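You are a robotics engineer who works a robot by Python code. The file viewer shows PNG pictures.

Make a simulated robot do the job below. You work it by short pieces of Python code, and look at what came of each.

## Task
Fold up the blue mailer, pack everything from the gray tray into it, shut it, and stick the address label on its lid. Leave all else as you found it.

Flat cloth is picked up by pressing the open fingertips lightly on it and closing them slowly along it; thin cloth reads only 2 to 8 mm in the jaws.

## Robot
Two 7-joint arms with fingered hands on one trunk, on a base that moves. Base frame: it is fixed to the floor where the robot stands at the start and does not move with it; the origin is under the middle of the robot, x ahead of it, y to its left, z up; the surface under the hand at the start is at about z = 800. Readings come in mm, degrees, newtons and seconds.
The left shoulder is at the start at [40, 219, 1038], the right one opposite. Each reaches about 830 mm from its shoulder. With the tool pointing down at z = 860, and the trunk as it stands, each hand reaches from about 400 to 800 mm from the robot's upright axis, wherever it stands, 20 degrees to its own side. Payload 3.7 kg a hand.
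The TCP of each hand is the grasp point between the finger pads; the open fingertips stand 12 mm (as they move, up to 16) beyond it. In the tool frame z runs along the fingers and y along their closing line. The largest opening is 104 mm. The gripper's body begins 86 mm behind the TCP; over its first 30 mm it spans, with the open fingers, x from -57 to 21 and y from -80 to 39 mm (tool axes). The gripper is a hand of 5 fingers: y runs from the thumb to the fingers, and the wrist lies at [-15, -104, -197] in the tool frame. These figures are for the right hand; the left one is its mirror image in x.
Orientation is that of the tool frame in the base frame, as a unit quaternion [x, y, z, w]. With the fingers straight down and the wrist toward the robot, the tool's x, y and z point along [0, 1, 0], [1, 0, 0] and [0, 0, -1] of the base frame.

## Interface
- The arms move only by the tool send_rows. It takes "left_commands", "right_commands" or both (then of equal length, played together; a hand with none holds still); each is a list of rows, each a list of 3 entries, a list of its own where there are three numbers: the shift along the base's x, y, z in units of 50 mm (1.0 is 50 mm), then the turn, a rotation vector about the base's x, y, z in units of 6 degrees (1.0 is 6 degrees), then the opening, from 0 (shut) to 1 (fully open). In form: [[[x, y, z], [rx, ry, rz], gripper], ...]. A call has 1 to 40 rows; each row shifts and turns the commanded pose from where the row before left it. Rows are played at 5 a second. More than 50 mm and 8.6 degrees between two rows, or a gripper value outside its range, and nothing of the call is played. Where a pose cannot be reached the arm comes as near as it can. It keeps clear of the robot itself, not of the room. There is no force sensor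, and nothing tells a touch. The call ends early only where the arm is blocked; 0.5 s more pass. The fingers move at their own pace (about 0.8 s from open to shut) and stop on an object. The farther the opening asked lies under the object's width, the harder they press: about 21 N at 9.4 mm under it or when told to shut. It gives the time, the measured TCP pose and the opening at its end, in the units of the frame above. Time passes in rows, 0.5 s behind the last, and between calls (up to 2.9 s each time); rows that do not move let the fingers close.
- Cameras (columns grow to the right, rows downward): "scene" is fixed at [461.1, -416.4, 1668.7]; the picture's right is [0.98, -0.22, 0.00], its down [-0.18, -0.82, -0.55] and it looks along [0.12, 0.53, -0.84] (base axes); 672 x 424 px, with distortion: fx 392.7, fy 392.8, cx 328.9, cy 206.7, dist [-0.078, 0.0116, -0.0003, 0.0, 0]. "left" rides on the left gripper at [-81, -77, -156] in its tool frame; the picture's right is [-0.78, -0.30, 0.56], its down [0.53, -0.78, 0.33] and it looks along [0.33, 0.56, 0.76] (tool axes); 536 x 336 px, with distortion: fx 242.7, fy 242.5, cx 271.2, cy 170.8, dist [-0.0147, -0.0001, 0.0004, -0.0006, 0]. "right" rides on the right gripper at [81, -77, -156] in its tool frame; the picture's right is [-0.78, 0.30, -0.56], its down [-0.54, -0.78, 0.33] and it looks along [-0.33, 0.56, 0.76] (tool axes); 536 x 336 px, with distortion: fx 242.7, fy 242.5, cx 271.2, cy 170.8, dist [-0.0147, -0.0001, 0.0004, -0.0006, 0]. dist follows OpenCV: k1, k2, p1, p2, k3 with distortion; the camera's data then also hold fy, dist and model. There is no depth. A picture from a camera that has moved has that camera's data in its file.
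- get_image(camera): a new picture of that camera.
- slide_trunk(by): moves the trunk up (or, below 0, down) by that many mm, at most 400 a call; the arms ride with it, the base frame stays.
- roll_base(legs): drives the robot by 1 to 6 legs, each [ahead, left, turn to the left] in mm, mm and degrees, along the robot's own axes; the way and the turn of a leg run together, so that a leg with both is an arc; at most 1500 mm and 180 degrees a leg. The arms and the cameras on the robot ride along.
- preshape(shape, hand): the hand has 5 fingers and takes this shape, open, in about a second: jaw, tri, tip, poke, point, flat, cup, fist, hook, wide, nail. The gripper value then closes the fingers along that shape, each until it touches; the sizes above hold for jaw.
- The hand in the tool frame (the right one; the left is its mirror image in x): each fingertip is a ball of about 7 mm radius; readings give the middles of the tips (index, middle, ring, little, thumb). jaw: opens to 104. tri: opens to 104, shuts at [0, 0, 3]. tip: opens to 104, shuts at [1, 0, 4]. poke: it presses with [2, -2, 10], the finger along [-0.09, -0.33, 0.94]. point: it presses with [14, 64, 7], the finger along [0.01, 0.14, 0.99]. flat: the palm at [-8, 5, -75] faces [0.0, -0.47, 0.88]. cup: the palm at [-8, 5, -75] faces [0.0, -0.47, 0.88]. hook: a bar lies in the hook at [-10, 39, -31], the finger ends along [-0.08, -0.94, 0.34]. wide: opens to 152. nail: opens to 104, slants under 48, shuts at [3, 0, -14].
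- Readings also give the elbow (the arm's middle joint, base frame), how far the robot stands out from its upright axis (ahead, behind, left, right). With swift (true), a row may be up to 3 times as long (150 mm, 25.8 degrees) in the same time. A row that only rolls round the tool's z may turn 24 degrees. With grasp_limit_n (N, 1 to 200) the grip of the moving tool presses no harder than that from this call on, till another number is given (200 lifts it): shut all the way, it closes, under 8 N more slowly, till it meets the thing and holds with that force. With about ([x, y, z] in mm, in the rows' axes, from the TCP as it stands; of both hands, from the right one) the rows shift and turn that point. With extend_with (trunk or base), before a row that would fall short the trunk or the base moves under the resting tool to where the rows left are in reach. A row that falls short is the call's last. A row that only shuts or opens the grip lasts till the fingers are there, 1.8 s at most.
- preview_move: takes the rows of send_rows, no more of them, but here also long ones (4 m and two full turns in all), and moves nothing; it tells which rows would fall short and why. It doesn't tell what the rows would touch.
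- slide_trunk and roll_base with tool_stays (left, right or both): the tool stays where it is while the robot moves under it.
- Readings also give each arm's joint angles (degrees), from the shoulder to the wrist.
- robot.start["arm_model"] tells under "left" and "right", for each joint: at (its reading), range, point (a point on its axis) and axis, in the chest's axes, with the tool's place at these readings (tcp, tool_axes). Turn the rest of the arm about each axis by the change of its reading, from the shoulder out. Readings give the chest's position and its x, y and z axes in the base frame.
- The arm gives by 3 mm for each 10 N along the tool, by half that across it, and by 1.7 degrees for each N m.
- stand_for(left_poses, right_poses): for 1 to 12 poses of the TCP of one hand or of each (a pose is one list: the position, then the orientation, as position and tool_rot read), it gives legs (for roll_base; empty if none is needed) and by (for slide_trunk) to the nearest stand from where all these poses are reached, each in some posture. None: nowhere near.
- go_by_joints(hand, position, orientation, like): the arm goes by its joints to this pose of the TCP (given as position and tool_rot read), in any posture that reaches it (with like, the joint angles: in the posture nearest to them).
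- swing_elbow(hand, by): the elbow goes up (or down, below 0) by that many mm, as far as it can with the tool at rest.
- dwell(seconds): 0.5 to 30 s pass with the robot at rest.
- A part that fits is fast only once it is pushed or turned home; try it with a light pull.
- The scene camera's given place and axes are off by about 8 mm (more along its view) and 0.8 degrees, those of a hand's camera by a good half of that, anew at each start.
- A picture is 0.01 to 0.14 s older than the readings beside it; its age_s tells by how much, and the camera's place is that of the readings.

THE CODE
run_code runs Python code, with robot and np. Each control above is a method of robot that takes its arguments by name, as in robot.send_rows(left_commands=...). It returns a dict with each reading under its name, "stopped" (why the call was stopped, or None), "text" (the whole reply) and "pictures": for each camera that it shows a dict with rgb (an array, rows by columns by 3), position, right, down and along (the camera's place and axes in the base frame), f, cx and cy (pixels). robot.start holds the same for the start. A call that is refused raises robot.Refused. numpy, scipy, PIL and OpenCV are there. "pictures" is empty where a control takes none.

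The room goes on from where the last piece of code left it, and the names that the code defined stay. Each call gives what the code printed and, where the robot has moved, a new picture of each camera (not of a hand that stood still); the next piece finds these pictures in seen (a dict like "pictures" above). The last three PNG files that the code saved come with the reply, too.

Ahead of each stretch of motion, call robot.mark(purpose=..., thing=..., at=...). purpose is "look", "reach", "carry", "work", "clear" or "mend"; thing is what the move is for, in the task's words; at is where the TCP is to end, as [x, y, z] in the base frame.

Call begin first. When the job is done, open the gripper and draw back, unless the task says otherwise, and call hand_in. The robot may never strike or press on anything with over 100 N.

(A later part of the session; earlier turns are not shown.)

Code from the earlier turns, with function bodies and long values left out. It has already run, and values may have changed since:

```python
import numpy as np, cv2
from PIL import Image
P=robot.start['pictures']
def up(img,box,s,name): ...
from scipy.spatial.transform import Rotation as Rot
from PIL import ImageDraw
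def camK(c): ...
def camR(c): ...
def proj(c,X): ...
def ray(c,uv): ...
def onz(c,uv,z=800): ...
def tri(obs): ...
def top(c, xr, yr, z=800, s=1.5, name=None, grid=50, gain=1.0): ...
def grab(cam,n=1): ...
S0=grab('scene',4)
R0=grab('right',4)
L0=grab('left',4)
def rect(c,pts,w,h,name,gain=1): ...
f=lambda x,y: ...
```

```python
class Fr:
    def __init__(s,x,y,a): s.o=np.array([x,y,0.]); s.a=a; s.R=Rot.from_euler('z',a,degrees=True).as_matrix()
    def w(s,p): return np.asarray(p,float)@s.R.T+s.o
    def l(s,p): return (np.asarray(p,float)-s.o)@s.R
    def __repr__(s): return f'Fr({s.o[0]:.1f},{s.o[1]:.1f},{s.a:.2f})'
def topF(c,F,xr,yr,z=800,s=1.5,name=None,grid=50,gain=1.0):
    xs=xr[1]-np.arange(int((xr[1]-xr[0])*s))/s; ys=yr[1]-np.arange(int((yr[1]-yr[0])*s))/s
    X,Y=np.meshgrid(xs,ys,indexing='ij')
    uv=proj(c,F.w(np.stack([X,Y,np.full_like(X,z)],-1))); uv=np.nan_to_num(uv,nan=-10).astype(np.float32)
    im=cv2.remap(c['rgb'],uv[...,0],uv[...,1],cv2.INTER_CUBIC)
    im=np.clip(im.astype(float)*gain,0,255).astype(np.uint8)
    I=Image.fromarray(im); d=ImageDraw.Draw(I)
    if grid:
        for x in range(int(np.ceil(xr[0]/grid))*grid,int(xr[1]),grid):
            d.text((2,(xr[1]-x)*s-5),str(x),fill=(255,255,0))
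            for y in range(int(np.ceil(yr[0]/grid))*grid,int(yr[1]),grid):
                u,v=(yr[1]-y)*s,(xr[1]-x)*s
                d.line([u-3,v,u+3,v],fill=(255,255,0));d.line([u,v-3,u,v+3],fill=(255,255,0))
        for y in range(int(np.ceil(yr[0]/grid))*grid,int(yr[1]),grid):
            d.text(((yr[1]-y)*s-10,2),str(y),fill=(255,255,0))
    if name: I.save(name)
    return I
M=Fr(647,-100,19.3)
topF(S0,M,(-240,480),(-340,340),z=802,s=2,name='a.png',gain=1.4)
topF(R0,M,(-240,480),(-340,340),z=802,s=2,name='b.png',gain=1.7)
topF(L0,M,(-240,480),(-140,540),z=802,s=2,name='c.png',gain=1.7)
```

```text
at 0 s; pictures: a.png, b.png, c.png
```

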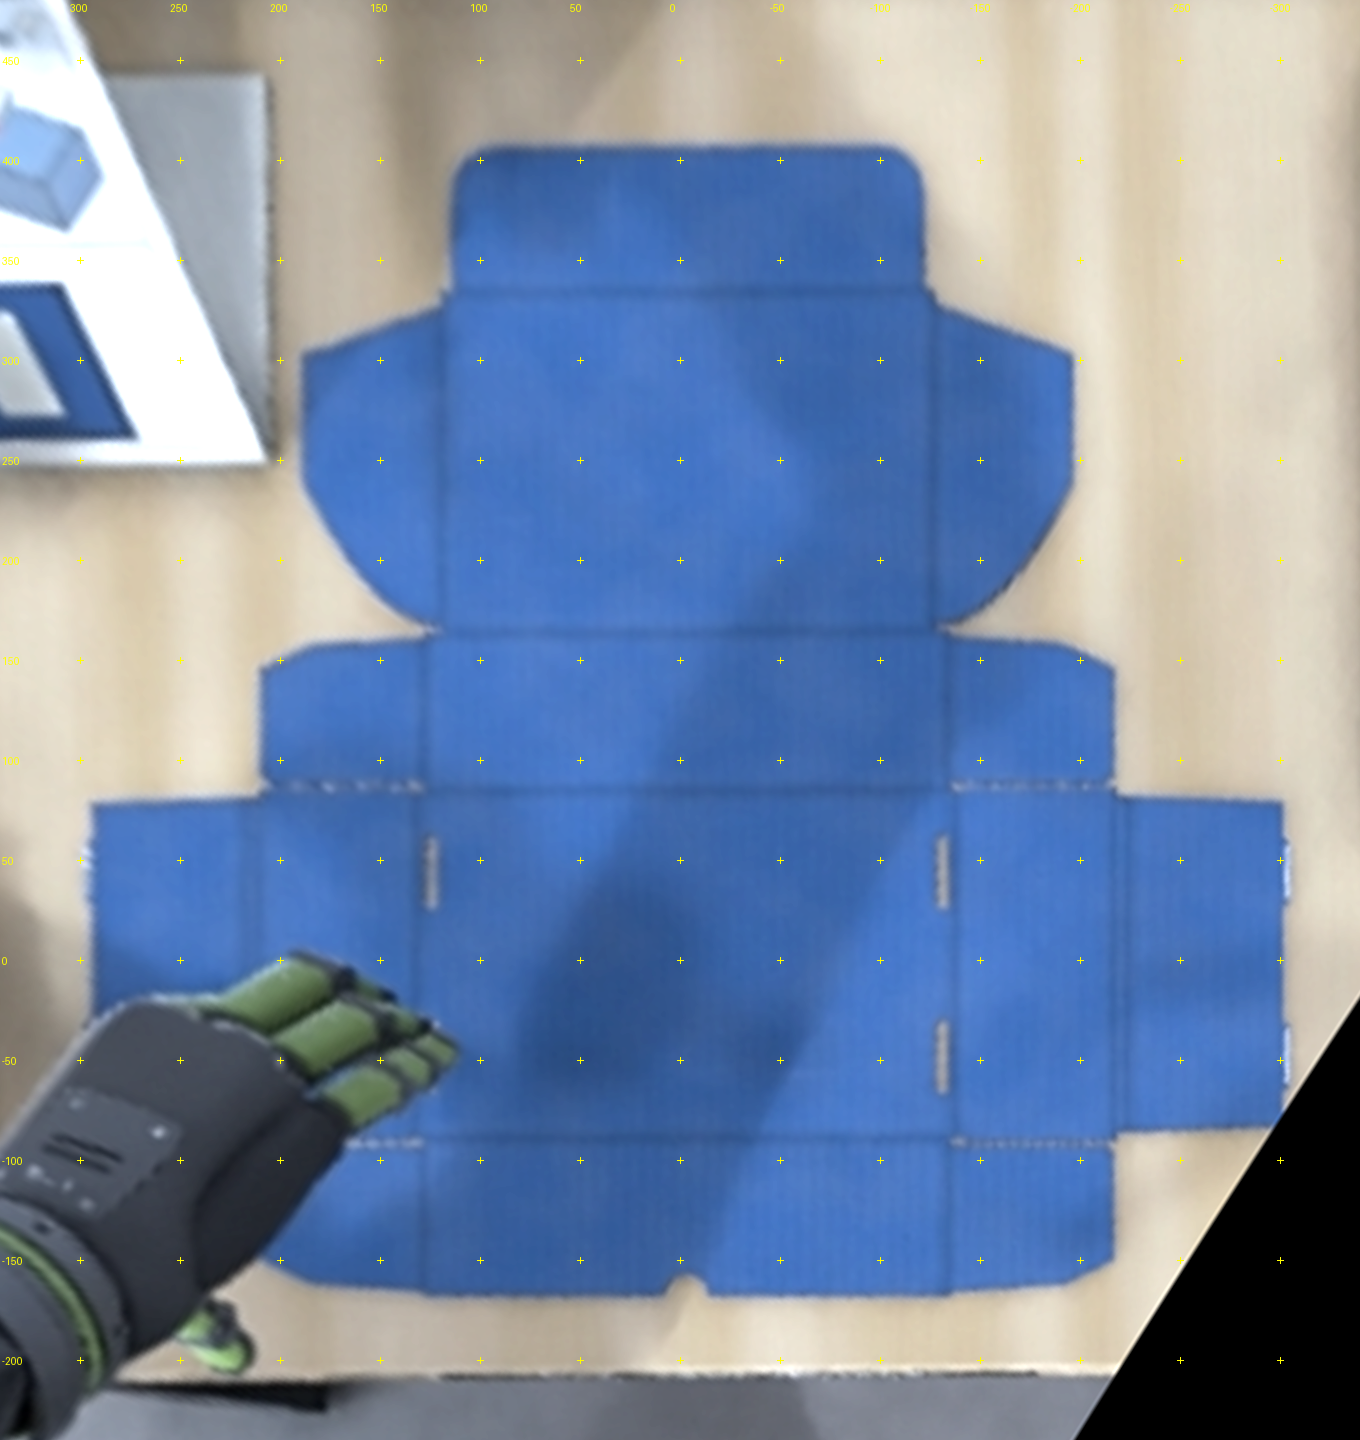

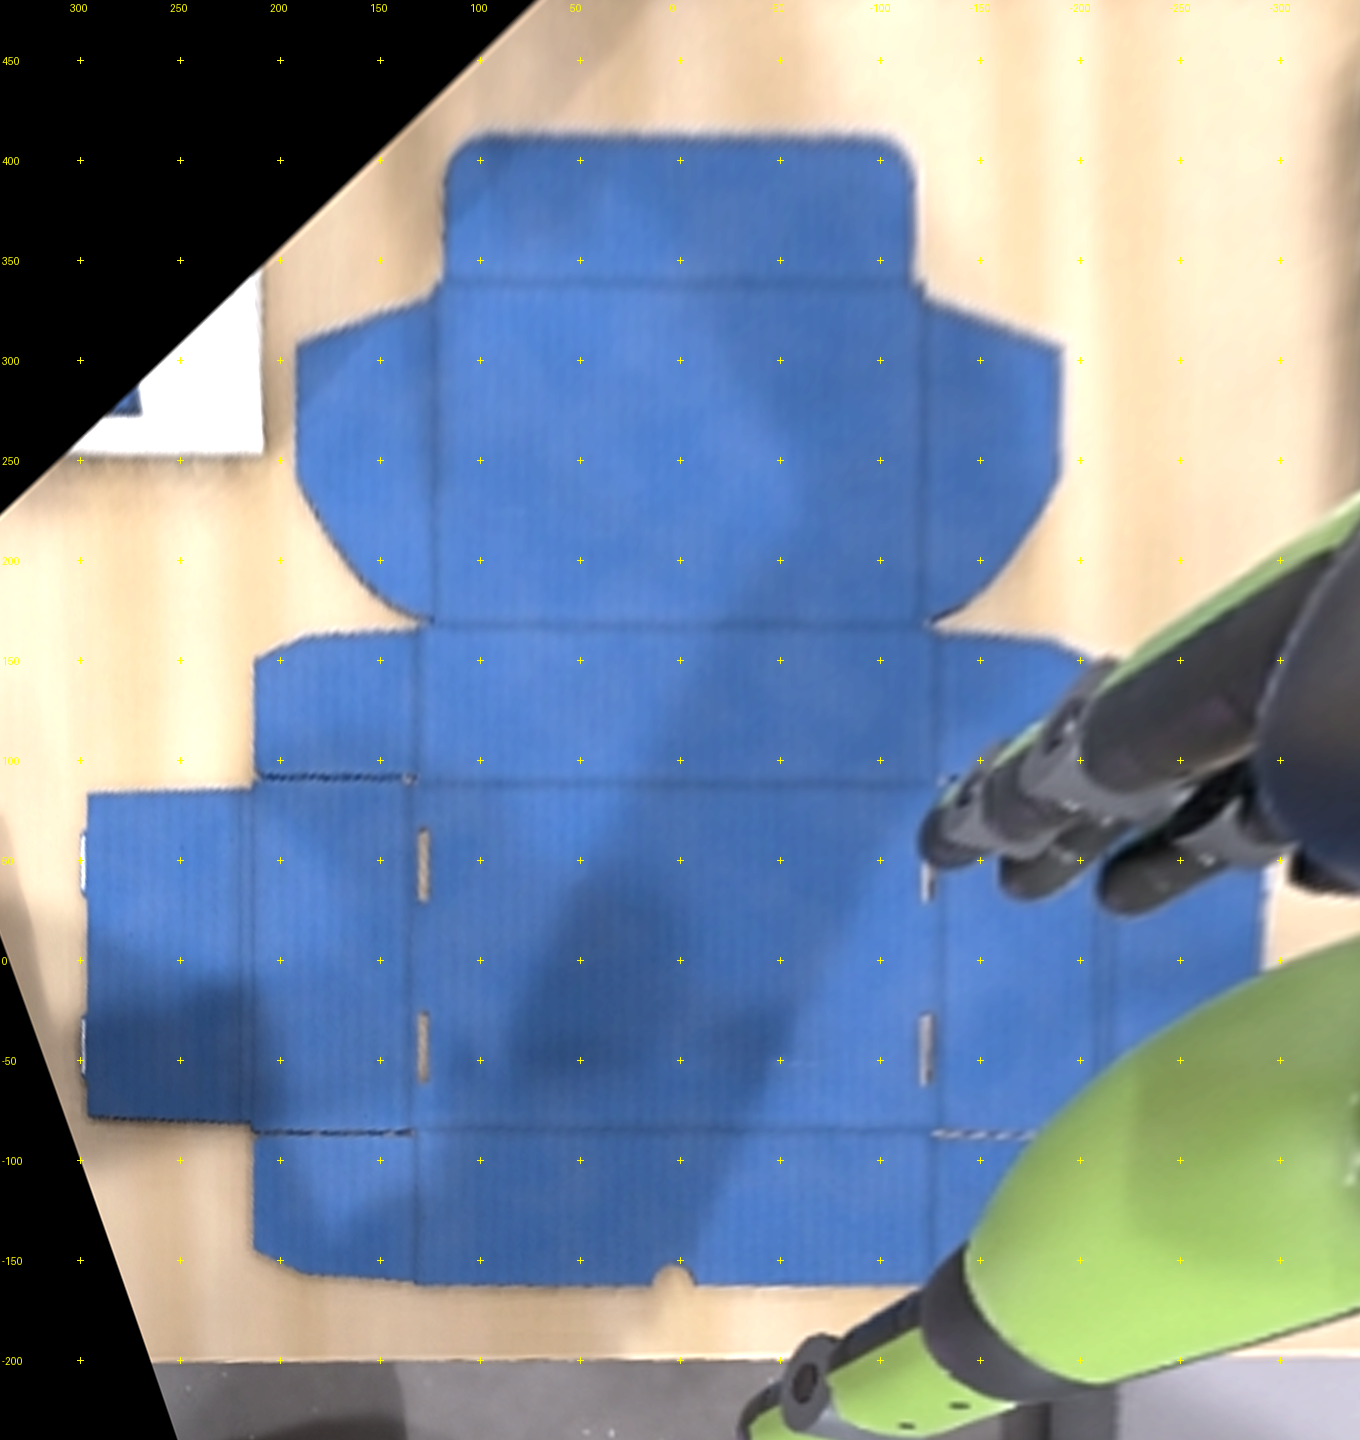

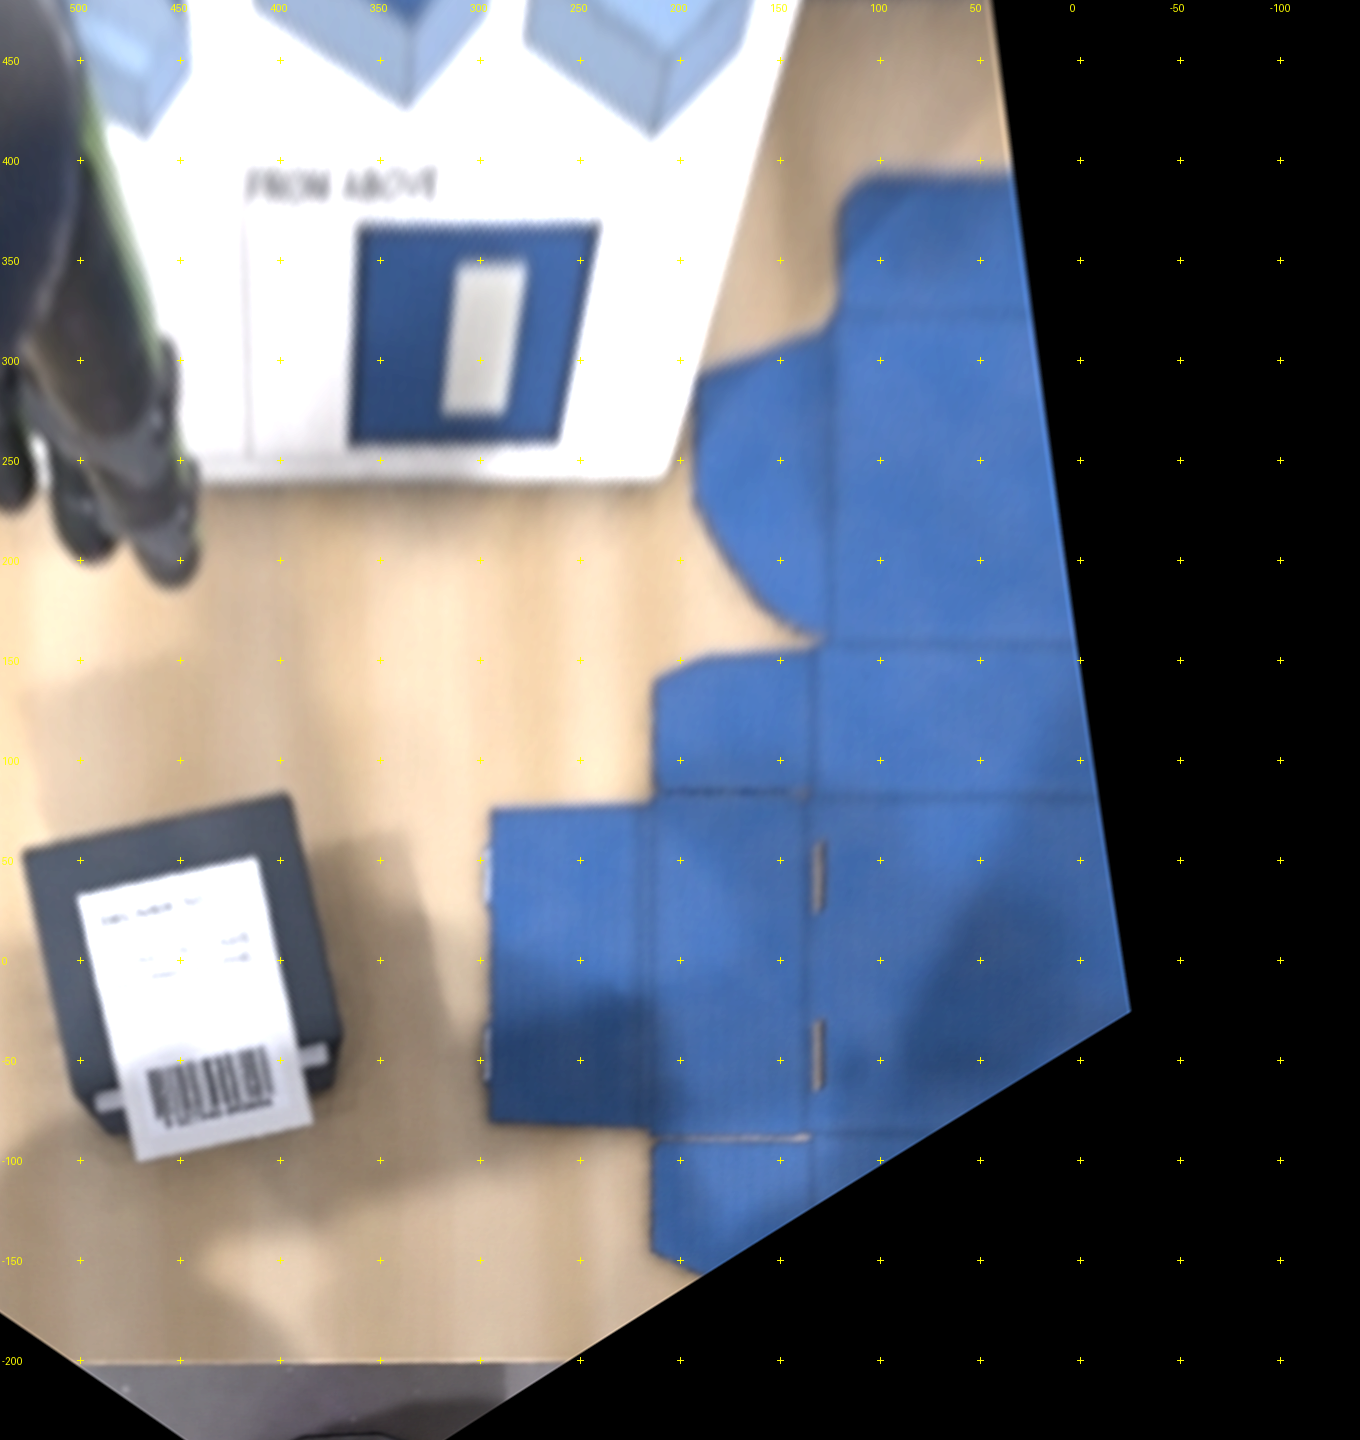

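```python
AM=robot.start['arm_model']
def fk_all(hand,q):
    m=AM[hand]; R=np.eye(3); t=np.zeros(3); pts=[];axs=[]
    for i in range(7):
        p=np.array(m['point'][i]);a=np.array(m['axis'][i]);a=a/np.linalg.norm(a)
        pts.append(R@p+t);axs.append(R@a)
        Ri=Rot.from_rotvec(a*np.radians(q[i]-m['at'][i])).as_matrix()
        t=t+R@(p-Ri@p); R=R@Ri
    T=np.array(m['tool_axes']).T
    return R@np.array(m['tcp'])+t, R@T, np.array(pts),np.array(axs)
def ik(hand,p,Rt,q0,iters=60,center=0.0):
    m=AM[hand]; lo=np.array(m['range'])[:,0]+2; hi=np.array(m['range'])[:,1]-2
    q=np.clip(np.array(q0,float),lo,hi)
    for it in range(iters):
        x,R,pts,axs=fk_all(hand,q)
        e=np.r_[(p-x)/300,Rot.from_matrix(Rt@R.T).as_rotvec()]
        if np.linalg.norm(e)<1e-3 and (center==0 or it>20): break
        J=np.vstack([np.cross(axs,x-pts).T/300,axs.T])
        w=np.ones(7)
        for k in range(3):
            Jw=J*w
            Ji=Jw.T@np.linalg.inv(Jw@Jw.T+1e-3*np.eye(6))
            dq=Ji@e
            if center:
                g=-((q-(lo+hi)/2)/((hi-lo)/2))**3*center
                dq+= (np.eye(7)-Ji@Jw)@(g*w)
            dq=np.degrees(dq); s=np.abs(dq).max()
            if s>15: dq*=15/s
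            bad=((q+dq<lo)&(q<=lo+1e-6))|((q+dq>hi)&(q>=hi-1e-6))
            if not bad.any(): break
            w[bad]=0
        q=np.clip(q+dq,lo,hi)
    x,R,pts,axs=fk_all(hand,q)
    return q,np.linalg.norm(p-x),np.degrees(np.linalg.norm(Rot.from_matrix(Rt@R.T).as_rotvec())),pts
for z in (100,200,300): print(z,onz(S0,(256,345),z),onz(S0,(225,300),z))
print('leg',[M.l(onz(S0,(258,270),z)).round() for z in (0,400,700)],[M.l(onz(R0,(305,330),z)).round() for z in (0,400,700)])
print('robot in M',M.l([0,0,0]),'cam',M.l(S0['position']))
print('wall',M.l(onz(S0,(560,235))),M.l(onz(S0,(600,268))))
print('tray',M.l(onz(S0,(511,403),820)),M.l(onz(S0,(622,305),820)))
for n,uv in dict(white=(290+350/9*1+20+5,50+340/9),gl=(310+450/9,50+560/9),jar=(310+595/9,50+520/9),yel=(310+680/9,50+600/9)).items(): print(n,M.l(onz(R0,uv,830)).round())
up(S0['rgb'],(0,0,340,424),3,'a.png')
up(L0['rgb'],(200,100,420,320),5,'b.png')
up(S0['rgb'],(220,100,330,200),9,'c.png')
```

```text
100 [265.49380228  14.67990929 100.        ] [162.21418233 225.66245553 100.        ]
200 [277.96312068 -12.80016397 200.        ] [181.267272   184.73286698 200.        ]
300 [290.43243908 -40.28023724 300.        ] [200.32036167 143.80327844 300.        ]
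leg [array([-164.,  565.,    0.]), array([-192.,  373.,  400.]), array([-213.,  228.,  700.])] [array([-460., -888.,    0.]), array([-378., -542.,  400.]), array([-316., -283.,  700.])]
robot in M [-577.5877764   308.22290724    0.        ] cam [-280.02735075 -237.17599548 1668.7       ]
wall [ 482.09878022 -147.87207526  800.        ] [ 495.62255929 -267.70722311  800.        ]
tray [  74.1098957  -358.10071694  820.        ] [ 444.87403374 -357.21168219  820.        ]
white [ 419. -429.  830.]
gl [ 318. -442.  830.]
jar [ 388. -549.  830.]
yel [ 372. -604.  830.]
at 0 s; pictures: a.png, b.png, c.png
```

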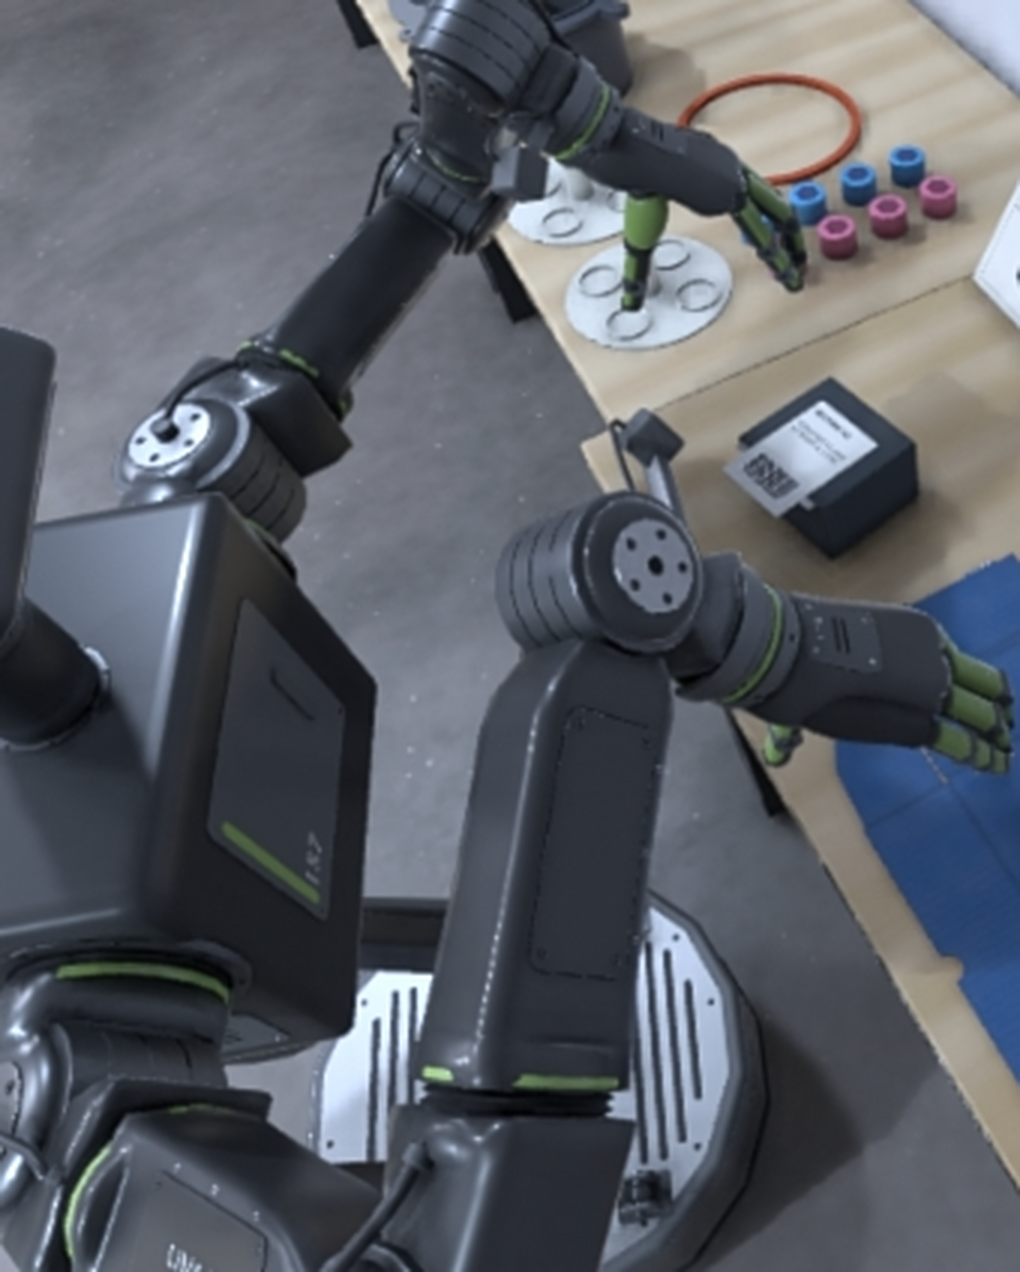

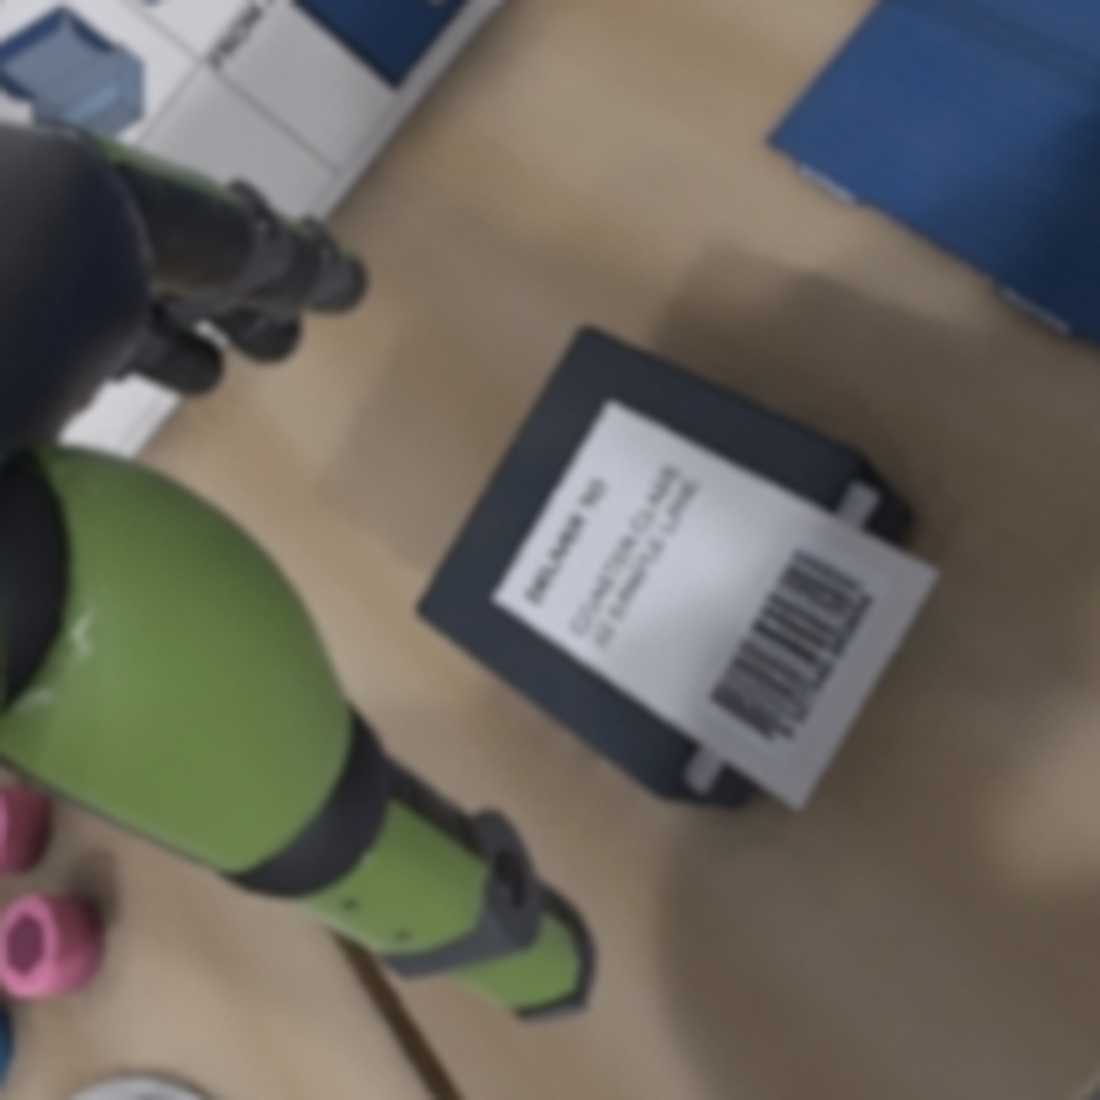

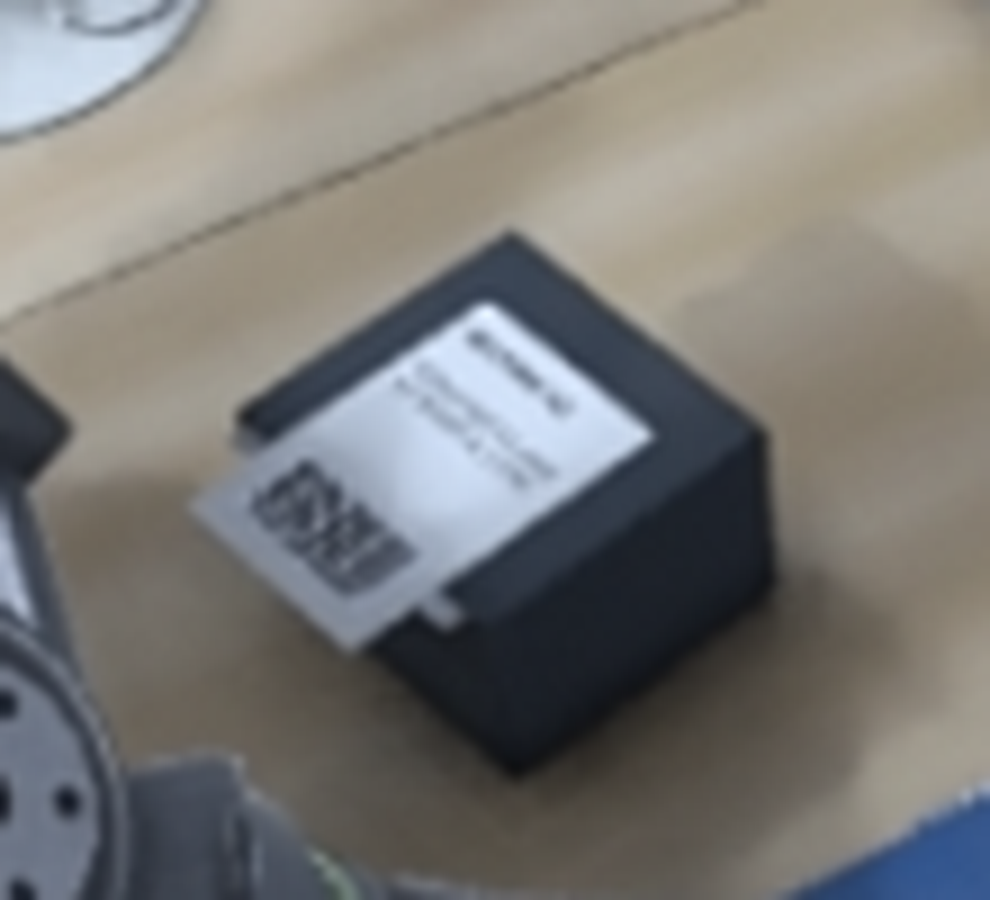

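```python
RD=np.array([[0,1,0],[1,0,0],[0,0,-1.]]).T
def ori(yaw=0,pitch=0,roll=0):
    # pitch>0: tool z swings forward (toward tool y); roll>0: tool z swings to the left (of the yawed frame)
    return (Rot.from_euler('z',yaw,degrees=True)*Rot.from_euler('x',roll,degrees=True)*Rot.from_euler('y',-pitch,degrees=True)).as_matrix()@RD
qR=np.array(robot.start['right_joint angles']);qL=np.array(robot.start['left_joint angles'])
def sweep(hand,q0,ch,p,o):
    # walk from the start pose
    x0,R0_,_,_=fk_all(hand,q0); pt=np.array(p,float)-ch; Rt=ori(*o); q=q0
    rv=Rot.from_matrix(Rt@R0_.T).as_rotvec()
    for s in np.linspace(0.2,1,5):
        q,e,er,pts=ik(hand,x0+(pt-x0)*s,Rot.from_rotvec(rv*s).as_matrix()@R0_,q,center=0.05,iters=30)
    return q,e,er,pts
import time
t=time.time()
for cz in (1037,1180):
  for ur in (-600,-520):
    ch=np.array([ur,0,cz]);print('chest',ch)
    for p,o in [((-170,0,810),(0,0)),((-170,0,810),(0,20)),((-170,0,810),(0,-20)),((-230,0,800),(0,50)),((0,-50,810),(0,0)),((0,-50,810),(45,0)),((0,-300,810),(90,0)),((0,-300,810),(90,20)),((0,-130,850),(90,0)),((0,-130,850),(90,-25)),((125,-215,810),(90,20)),((260,-200,810),(90,20)),((200,0,900),(0,0))]:
        q,e,er,pts=sweep('right',qR,ch,p,o); print(p,o,q.round(),round(e,1),round(er,1),(pts[3]+ch).round())
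print(time.time()-t)
```

```text
chest [-600    0 1037]
(-170, 0, 810) (0, 0) [ 103.   17. -109.  117. -123.   79.  -73.] 0.0 0.0 [-258. -293. 1101.]
(-170, 0, 810) (0, 20) [ 104.   10. -119.  126. -144.   91.  -53.] 0.0 0.0 [-253. -256. 1105.]
(-170, 0, 810) (0, -20) [ 100.   18. -103.  102. -100.   77.  -94.] 0.0 0.0 [-257. -297. 1088.]
(-230, 0, 800) (0, 50) [ 110.  -21. -142.  130. -145.  113.  -14.] 24.5 5.3 [-282.  -95. 1123.]
(0, -50, 810) (0, 0) [  96.   20. -105.   83. -119.   64. -106.] 0.0 0.0 [-257. -309. 1064.]
(0, -50, 810) (45, 0) [  91.   28.  -97.   78.  -95.   47. -170.] 8.8 2.5 [-271. -349. 1039.]
(0, -300, 810) (90, 0) [ 112.   47. -145.  100. -127.    2. -170.] 109.8 35.3 [-345. -443. 1105.]
(0, -300, 810) (90, 20) [  90.   28. -145.   19. -162.  -95. -113.] 20.6 1.4 [-277. -361. 1022.]
(0, -130, 850) (90, 0) [ 121.   28. -145.  103. -105.    4. -170.] 87.8 28.1 [-308. -357. 1172.]
(0, -130, 850) (90, -25) [ 125.   15. -145.  103.  -97.   26. -170.] 93.0 28.9 [-299. -291. 1201.]
(125, -215, 810) (90, 20) [  91.   18. -143.   19. -161.  -84. -106.] 101.4 3.7 [-256. -308. 1026.]
(260, -200, 810) (90, 20) [  87.   10. -142.    4. -160.  -81.  -98.] 198.1 12.0 [-248. -264. 1004.]
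(200, 0, 900) (0, 0) [  94.   -8.  -98.   19.  -99.   58. -148.] 84.9 0.9 [-250. -157. 1056.]
chest [-520    0 1037]
(-170, 0, 810) (0, 0) [ 107.   12. -111.  130. -121.   85.  -56.] 0.0 0.0 [-179. -267. 1124.]
(-170, 0, 810) (0, 20) [ 110.   -2. -122.  137. -135.   99.  -34.] 0.0 0.0 [-181. -190. 1138.]
(-170, 0, 810) (0, -20) [ 103.   18. -104.  118. -101.   78.  -78.] 0.0 0.0 [-180. -299. 1103.]
(-230, 0, 800) (0, 50) [ 115.  -21. -133.  140. -137.  113.  -12.] 58.4 12.2 [-211.  -93. 1146.]
(0, -50, 810) (0, 0) [  98.   25. -106.  104. -124.   71.  -92.] 0.0 0.0 [-188. -338. 1074.]
(0, -50, 810) (45, 0) [  91.   35.  -97.   99. -105.   49. -155.] 0.0 0.0 [-210. -386. 1039.]
(0, -300, 810) (90, 0) [ 116.   51. -145.  113. -125.   13. -170.] 115.5 30.9 [-286. -459. 1115.]
(0, -300, 810) (90, 20) [  91.   34. -145.   26. -162.  -97. -116.] 29.3 5.3 [-212. -388. 1026.]
(0, -130, 850) (90, 0) [ 126.   31. -145.  115. -103.    8. -170.] 77.2 22.7 [-247. -375. 1186.]
(0, -130, 850) (90, -25) [ 142.   20. -145.  109.  -88.   23. -170.] 79.5 39.3 [-285. -320. 1266.]
(125, -215, 810) (90, 20) [  91.   21. -144.   21. -162.  -86. -108.] 30.9 2.2 [-180. -321. 1028.]
(260, -200, 810) (90, 20) [  92.   16. -142.   20. -161.  -79. -104.] 138.3 7.4 [-173. -298. 1032.]
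(200, 0, 900) (0, 0) [  96.  -17.  -94.    5.  -99.   61. -154.] 3.4 0.2 [-185. -109. 1067.]
chest [-600    0 1180]
(-170, 0, 810) (0, 0) [  83.   14. -117.  108. -144.   76.  -68.] 0.0 0.0 [-253. -279. 1133.]
(-170, 0, 810) (0, 20) [  85.    4. -132.  112. -162.   89.  -45.] 0.0 0.0 [-246. -228. 1141.]
(-170, 0, 810) (0, -20) [  83.   15. -110.   95. -117.   68.  -90.] 0.0 0.0 [-253. -284. 1137.]
(-230, 0, 800) (0, 50) [  80.  -16. -145.  106. -162.  113.  -29.] 40.3 10.2 [-267. -123. 1112.]
(0, -50, 810) (0, 0) [  80.   16. -108.   74. -134.   54. -100.] 0.0 0.0 [-257. -289. 1121.]
(0, -50, 810) (45, 0) [  82.   22. -111.   68.  -96.   28. -170.] 14.6 3.1 [-264. -322. 1134.]
(0, -300, 810) (90, 0) [  71.   22. -145.    4. -162.  -83. -120.] 15.2 12.1 [-284. -326. 1068.]
(0, -300, 810) (90, 20) [  78.   28. -143.   22. -162.  -83. -124.] 43.3 3.7 [-286. -360. 1104.]
(0, -130, 850) (90, 0) [  88.   16. -145.   39. -162.  -58. -114.] 15.9 14.1 [-254. -296. 1153.]
(0, -130, 850) (90, -25) [ 107.   14. -145.   92. -107.   23. -170.] 75.0 24.2 [-260. -287. 1255.]
(125, -215, 810) (90, 20) [  80.   18. -141.   19. -161.  -76. -114.] 123.3 5.7 [-263. -304. 1111.]
(260, -200, 810) (90, 20) [  78.    9. -142.    4. -158.  -75. -104.] 222.7 12.6 [-257. -259. 1098.]
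(200, 0, 900) (0, 0) [  79.  -15. -100.    4.  -98.   46. -153.] 94.3 1.3 [-265. -122. 1121.]
chest [-520    0 1180]
(-170, 0, 810) (0, 0) [  84.    9. -122.  120. -146.   85.  -54.] 0.0 0.0 [-168. -255. 1138.]
(-170, 0, 810) (0, 20) [  84.   -4. -137.  121. -158.  102.  -34.] 0.0 0.0 [-169. -182. 1135.]
(-170, 0, 810) (0, -20) [  83.   16. -113.  111. -123.   73.  -75.] 0.0 0.0 [-174. -287. 1137.]
(-230, 0, 800) (0, 50) [  83.  -21. -145.  114. -154.  113.  -23.] 67.1 16.3 [-194.  -96. 1128.]
(0, -50, 810) (0, 0) [  80.   22. -110.   95. -142.   64.  -86.] 0.0 0.0 [-186. -322. 1123.]
(0, -50, 810) (45, 0) [  80.   30. -108.   90. -119.   33. -149.] 0.0 0.0 [-204. -364. 1123.]
(0, -300, 810) (90, 0) [  68.   24. -145.    4. -162.  -90. -122.] 37.8 12.2 [-213. -338. 1057.]
(0, -300, 810) (90, 20) [  80.   34. -145.   32. -162.  -82. -128.] 0.6 0.1 [-219. -388. 1117.]
(0, -130, 850) (90, 0) [ 106.   30. -145.  102. -116.    2. -170.] 55.8 18.1 [-206. -367. 1240.]
(0, -130, 850) (90, -25) [ 110.   16. -145.  103. -104.   26. -170.] 57.0 17.8 [-187. -297. 1271.]
(125, -215, 810) (90, 20) [  77.   19. -141.   19. -161.  -79. -118.] 61.6 2.4 [-189. -313. 1099.]
(260, -200, 810) (90, 20) [  76.   11. -141.    4. -159.  -80. -108.] 162.5 7.8 [-181. -267. 1088.]
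(200, 0, 900) (0, 0) [  82.  -18.  -98.    4. -102.   48. -151.] 8.7 0.4 [-188. -105. 1135.]
6.627825021743774
at 0 s; pictures: none, as the robot has not moved
```

```python
for h in ('left','right'):
    x,R,pts,axs=fk_all(h,[0,0,0,0,0,0,0]); print(h,x.round(),R.round(2).T,pts.round(),axs.round(2))
qR2=qR.copy(); qR2[4]+=180;qR2[5]*=-1;qR2[6]+=180
print(fk_all('right',qR2)[0],fk_all('right',qR)[0])
for cz in (1037,1180):
  for ur in (-560,):
    ch=np.array([ur,0,cz]);print('chest',ch)
    for p,o in [((-170,0,810),(0,0)),((-170,0,810),(0,20)),((-170,0,810),(0,-20)),((-230,0,800),(0,50)),((-230,0,800),(40,50)),((0,-50,810),(0,0)),((0,-50,810),(45,0)),((0,-300,810),(90,0)),((0,-300,810),(90,20)),((0,-130,850),(90,0)),((0,-130,850),(90,-25)),((125,-215,810),(90,20)),((260,-200,810),(90,20)),((200,0,900),(0,0))]:
        q,e,er,pts=sweep('right',qR2,ch,p,o); print(p,o,q.round(),round(e,1),round(er,1),(pts[3]+ch).round())
        q,e,er,pts=sweep('left',qL,ch,np.array(p)*[1,-1,1],(-o[0],o[1])); print('        L',q.round(),round(e,1),round(er,1),(pts[3]+ch).round())
```

```text
left [   5.  204. -830.] [[-0.   1.   0. ]
 [ 0.8  0.  -0.6]
 [-0.6  0.  -0.8]] [[  39.  150.    1.]
 [  39.  218.    1.]
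 [  39.  218.  -94.]
 [  59.  219. -316.]
 [  39.  219. -410.]
 [  40.  219. -609.]
 [  40.  219. -664.]] [[ 0. -1. -0.]
 [ 1. -0.  0.]
 [-0. -0.  1.]
 [ 0. -1. -0.]
 [-0. -0.  1.]
 [-0. -1. -0.]
 [-0. -0.  1.]]
right [   5. -204. -830.] [[ 0.   1.   0. ]
 [ 0.8  0.  -0.6]
 [-0.6  0.  -0.8]] [[  39. -152.    0.]
 [  39. -220.    0.]
 [  39. -220.  -95.]
 [  59. -220. -317.]
 [  39. -220. -411.]
 [  40. -220. -610.]
 [  40. -220. -665.]] [[ 0. -1. -0.]
 [-1.  0. -0.]
 [ 0.  0. -1.]
 [-0. -1. -0.]
 [ 0.  0. -1.]
 [-0. -1. -0.]
 [ 0.  0. -1.]]
[469.29088163 -91.82024494  29.97491873] [469.31742669 -91.88670858  29.9480308 ]
chest [-560    0 1037]
(-170, 0, 810) (0, 0) [  94.   18. -100.  124.   53.  -92.  108.] 0.0 0.0 [-214. -298. 1054.]
        L [ 89.  19. -95. 124.  50. -96. 105.] 0.0 0.0 [-215.  301. 1030.]
(-170, 0, 810) (0, 20) [  87.   13. -106.  132.   27. -109.  116.] 0.0 0.0 [-209. -274. 1015.]
        L [  78.   15.  -99.  132.   20. -112.  107.] 0.0 0.0 [-217.  283.  971.]
(-170, 0, 810) (0, -20) [ 94.  19. -96. 111.  75. -85.  92.] 0.0 0.0 [-216. -307. 1058.]
        L [ 91.  20. -93. 111.  73. -88.  91.] 0.0 0.0 [-216.  308. 1043.]
(-230, 0, 800) (0, 50) [ 113.  -21. -139.  136.   38. -113.  170.] 41.7 8.9 [-247.  -94. 1137.]
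        L [ 113.  -21. -139.  136.   38. -113.  170.] 41.5 8.9 [-247.   92. 1137.]
(-230, 0, 800) (40, 50) [ 24.  48. -78. 141. -47. -45.  78.] 0.0 0.0 [-426. -442.  831.]
        L [ 18.  47. -72. 141. -45. -42.  74.] 0.0 0.0 [-444.  439.  822.]
(0, -50, 810) (0, 0) [ 85.  24. -89.  94.  50. -77.  74.] 0.0 0.0 [-225. -333. 1013.]
        L [ 81.  24. -83.  94.  47. -80.  71.] 0.0 0.0 [-228.  331.  992.]
(0, -50, 810) (45, 0) [ 78.  31. -78.  88.  72. -59.  13.] 0.0 0.0 [-244. -365.  984.]
        L [ 74.  30. -72.  88.  69. -63.  11.] 0.0 0.0 [-246.  360.  965.]
(0, -300, 810) (90, 0) [ 75.  41. -62.  51. 107. -92. -81.] 0.0 0.0 [-277. -416.  981.]
        L [ 72.  40. -55.  51. 102. -94. -81.] 0.0 0.0 [-276.  410.  972.]
(0, -300, 810) (90, 20) [ 70.  37. -49.  34. 115. -99. -94.] 0.0 0.0 [-271. -401.  961.]
        L [  68.   36.  -41.   33.  108. -101.  -93.] 0.0 0.0 [-269.  393.  955.]
(0, -130, 850) (90, 0) [ 78.  30. -65.  65. 104. -83. -58.] 0.0 0.0 [-242. -364.  988.]
        L [ 76.  29. -60.  65. 100. -85. -58.] 0.0 0.0 [-242.  358.  979.]
(0, -130, 850) (90, -25) [ 88.  21. -79.  62.  93. -90. -49.] 0.0 0.0 [-218. -315. 1033.]
        L [ 87.  21. -76.  62.  91. -92. -49.] 0.0 0.0 [-218.  313. 1027.]
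(125, -215, 810) (90, 20) [ 78.  21. -50.  19. 108. -93. -94.] 66.9 2.6 [-223. -318.  987.]
        L [ 77.  20. -43.  19. 102. -94. -94.] 67.2 2.8 [-223.  315.  985.]
(260, -200, 810) (90, 20) [ 79.  17. -51.  19. 108. -84. -88.] 176.4 8.0 [-216. -297.  992.]
        L [ 79.  17. -43.  19.  99. -87. -88.] 176.0 8.4 [-217.  297.  992.]
(200, 0, 900) (0, 0) [ 94. -17. -79.   4.  64. -59.  24.] 41.8 1.2 [-224. -111. 1061.]
        L [ 92. -10. -76.  19.  58. -63.  32.] 42.8 1.6 [-212.  146. 1052.]
chest [-560    0 1180]
(-170, 0, 810) (0, 0) [  66.   19. -101.  114.   25.  -90.  102.] 0.0 0.0 [-243. -304. 1051.]
        L [ 57.  20. -93. 115.  20. -93.  94.] 0.0 0.0 [-265.  308. 1016.]
(-170, 0, 810) (0, 20) [  53.   18. -103.  117.   -8. -100.  101.] 0.0 0.0 [-279. -301.  992.]
        L [ 39.  20. -89. 117. -18. -96.  87.] 0.0 0.0 [-329.  308.  945.]
(-170, 0, 810) (0, -20) [ 72.  19. -98. 104.  53. -81.  91.] 0.0 0.0 [-230. -302. 1085.]
        L [ 67.  19. -93. 104.  50. -84.  87.] 0.0 0.0 [-239.  304. 1062.]
(-230, 0, 800) (0, 50) [  90.  -21. -145.  119.   33. -113.  170.] 54.5 17.1 [-229.  -96. 1165.]
        L [  8.  19. -85. 106. -77. -85.  92.] 0.0 0.0 [-476.  305.  879.]
(-230, 0, 800) (40, 50) [ 17.  43. -85. 114. -83. -41. 112.] 0.0 0.0 [-446. -422.  947.]
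        L [  4.  41. -68. 114. -88. -30. 111.] 0.0 0.0 [-495.  412.  930.]
(0, -50, 810) (0, 0) [ 66.  22. -89.  85.  33. -68.  75.] 0.0 0.0 [-244. -318. 1060.]
        L [ 61.  21. -80.  85.  29. -71.  70.] 0.0 0.0 [-256.  315. 1036.]
(0, -50, 810) (45, 0) [ 64.  27. -82.  79.  63. -45.   9.] 0.0 0.0 [-258. -348. 1058.]
        L [ 59.  26. -73.  79.  59. -50.   5.] 0.0 0.0 [-268.  343. 1034.]
(0, -300, 810) (90, 0) [ 63.  33. -60.  36. 103. -83. -97.] 0.0 0.0 [-272. -380. 1066.]
        L [ 61.  32. -52.  35.  96. -85. -97.] 0.0 0.0 [-272.  373. 1059.]
(0, -300, 810) (90, 20) [  61.   30.  -49.   19.  112.  -94. -111.] 19.0 0.7 [-267. -366. 1057.]
        L [  66.   25.  -41.    5.  101.  -97. -118.] 17.9 0.5 [-247.  339. 1075.]
(0, -130, 850) (90, 0) [ 65.  27. -66.  58.  99. -73. -69.] 0.0 0.0 [-255. -349. 1065.]
        L [ 62.  26. -60.  58.  95. -76. -69.] 0.0 0.0 [-258.  343. 1055.]
(0, -130, 850) (90, -25) [ 74.  19. -81.  58.  85. -78. -53.] 0.0 0.0 [-226. -307. 1101.]
        L [ 72.  19. -76.  58.  81. -80. -54.] 0.0 0.0 [-229.  304. 1092.]
(125, -215, 810) (90, 20) [  71.   14.  -50.    4.  108.  -87. -110.] 93.2 3.0 [-223. -281. 1090.]
        L [  71.   14.  -42.    4.  100.  -88. -111.] 93.1 3.2 [-223.  282. 1092.]
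(260, -200, 810) (90, 20) [ 68.  16. -51.  19. 109. -78. -96.] 203.5 8.0 [-229. -291. 1079.]
        L [ 68.  16. -43.  19. 100. -80. -96.] 202.4 8.1 [-229.  291. 1079.]
(200, 0, 900) (0, 0) [ 79.  -9. -86.  19.  58. -50.  38.] 50.1 1.1 [-216. -150. 1125.]
        L [ 79.  -8. -80.  21.  52. -51.  38.] 43.6 2.0 [-215.  154. 1124.]
at 0 s; pictures: none, as the robot has not moved
```

```python
ST={'last':robot.start}
def show(r,keys=('position','gripper_width')):
    ST['last']=r
    print('t',r['time_s'],'stopped',r['stopped'],'base',r.get('robot x, y, heading'),'chest',r.get('chest position'))
    for h in ('left','right'):
        print(' ',h,'M',M.l(r[h+'_position']).round(1),'w',r[h+'_gripper_width'],r[h+'_shape'],'q',np.round(r[h+'_joint angles']).astype(int).tolist())
def roll_to(u,v,head=None,**kw):
    x,y,a=ST['last']['robot x, y, heading']
    head=M.a if head is None else head
    d=M.w([u,v,0])-[x,y,0]; th=head-a
    dl=Rot.from_euler('z',-(a+th/2),degrees=True).apply(d)/np.sinc(np.radians(th/2)/np.pi)
    r=robot.roll_base(legs=[[float(dl[0]),float(dl[1]),float(th)]],**kw); show(r)
    x,y,a=r['robot x, y, heading']; print('robot M',M.l([x,y,0]).round(1),a-M.a)
    return r
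robot.mark(purpose='reach',thing='blue mailer',at=M.w([-50,-92,1066]).round().tolist())
r=roll_to(-530,0)
print(r['text'])
```

```text
t 2.3 stopped None base [143.6, -281.8, 19.1] chest [142.7, -279.3, 1036.6]
  left M [-124.4  289.3 1074.7] w 103.7 jaw q [93, 60, -42, 114, 82, -112, 45]
  right M [ -65.4  -94.5 1065.8] w 103.9 jaw q [122, 33, -86, 103, -94, 92, -110]
robot M [-535.2   -5.2    0. ] -0.1999999999999993
time_s: 2.3
left_position: [434.0, 131.9, 1074.7]
left_tool_rot: [0.58, 0.815, -0.002, 0.001]
left_gripper_width: 103.7
left_shape: jaw
left_fingertips: [[-6.0, 58.3, 3.4], [11.2, 59.2, 4.0], [28.3, 60.4, 0.3], [43.2, 56.4, -18.4], [-0.3, -58.8, 2.3]]
left_joint angles: [93.1, 60.5, -41.9, 114.3, 82.0, -112.4, 45.4]
left_elbow: [178.8, 248.9, 1062.2]
right_position: [616.5, -210.8, 1065.8]
right_tool_rot: [0.58, 0.815, 0.0, 0.001]
right_gripper_width: 103.9
right_shape: jaw
right_fingertips: [[5.7, 57.0, 2.4], [-11.0, 58.8, 3.3], [-28.0, 58.3, -0.2], [-43.0, 56.9, -18.5], [-0.2, -59.6, 1.7]]
right_joint angles: [121.7, 32.7, -86.0, 102.7, -94.2, 92.1, -110.3]
right_elbow: [526.6, -545.5, 1185.5]
trunk travel left (down, up): [-275.0, 196.0]
robot x, y, heading: [143.6, -281.8, 19.1]
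stands out: [547.0, 409.0, 569.0, 433.0]
chest position: [142.7, -279.3, 1036.6]
chest axes: [[0.9454, 0.3258, -0.0007], [-0.3258, 0.9454, -0.0025], [-0.0001, 0.0026, 1.0]]
at 2 s; pictures: scene, right, left
```

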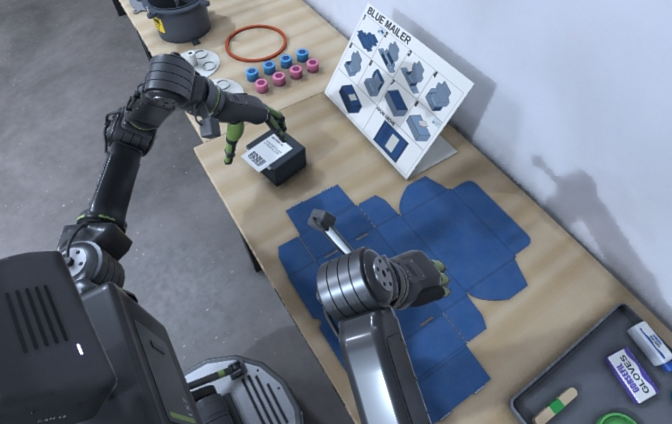

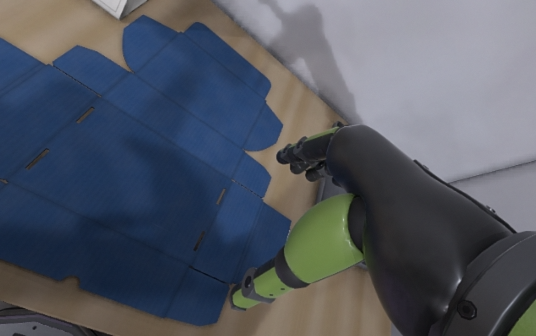

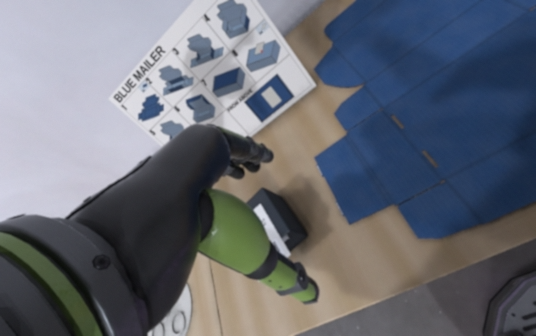

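```python
S1=grab('scene',3);R1=grab('right',3);L1=grab('left',3)
topF(R1,M,(-240,480),(-340,340),z=802,s=2,name='b.png',gain=1.7)
topF(L1,M,(-240,480),(-140,540),z=802,s=2,name='c.png',gain=1.7)
topF(S1,M,(-240,480),(-340,340),z=802,s=2,name='a.png',gain=1.4)
```

```text
at 2 s; pictures: b.png, c.png, a.png
```

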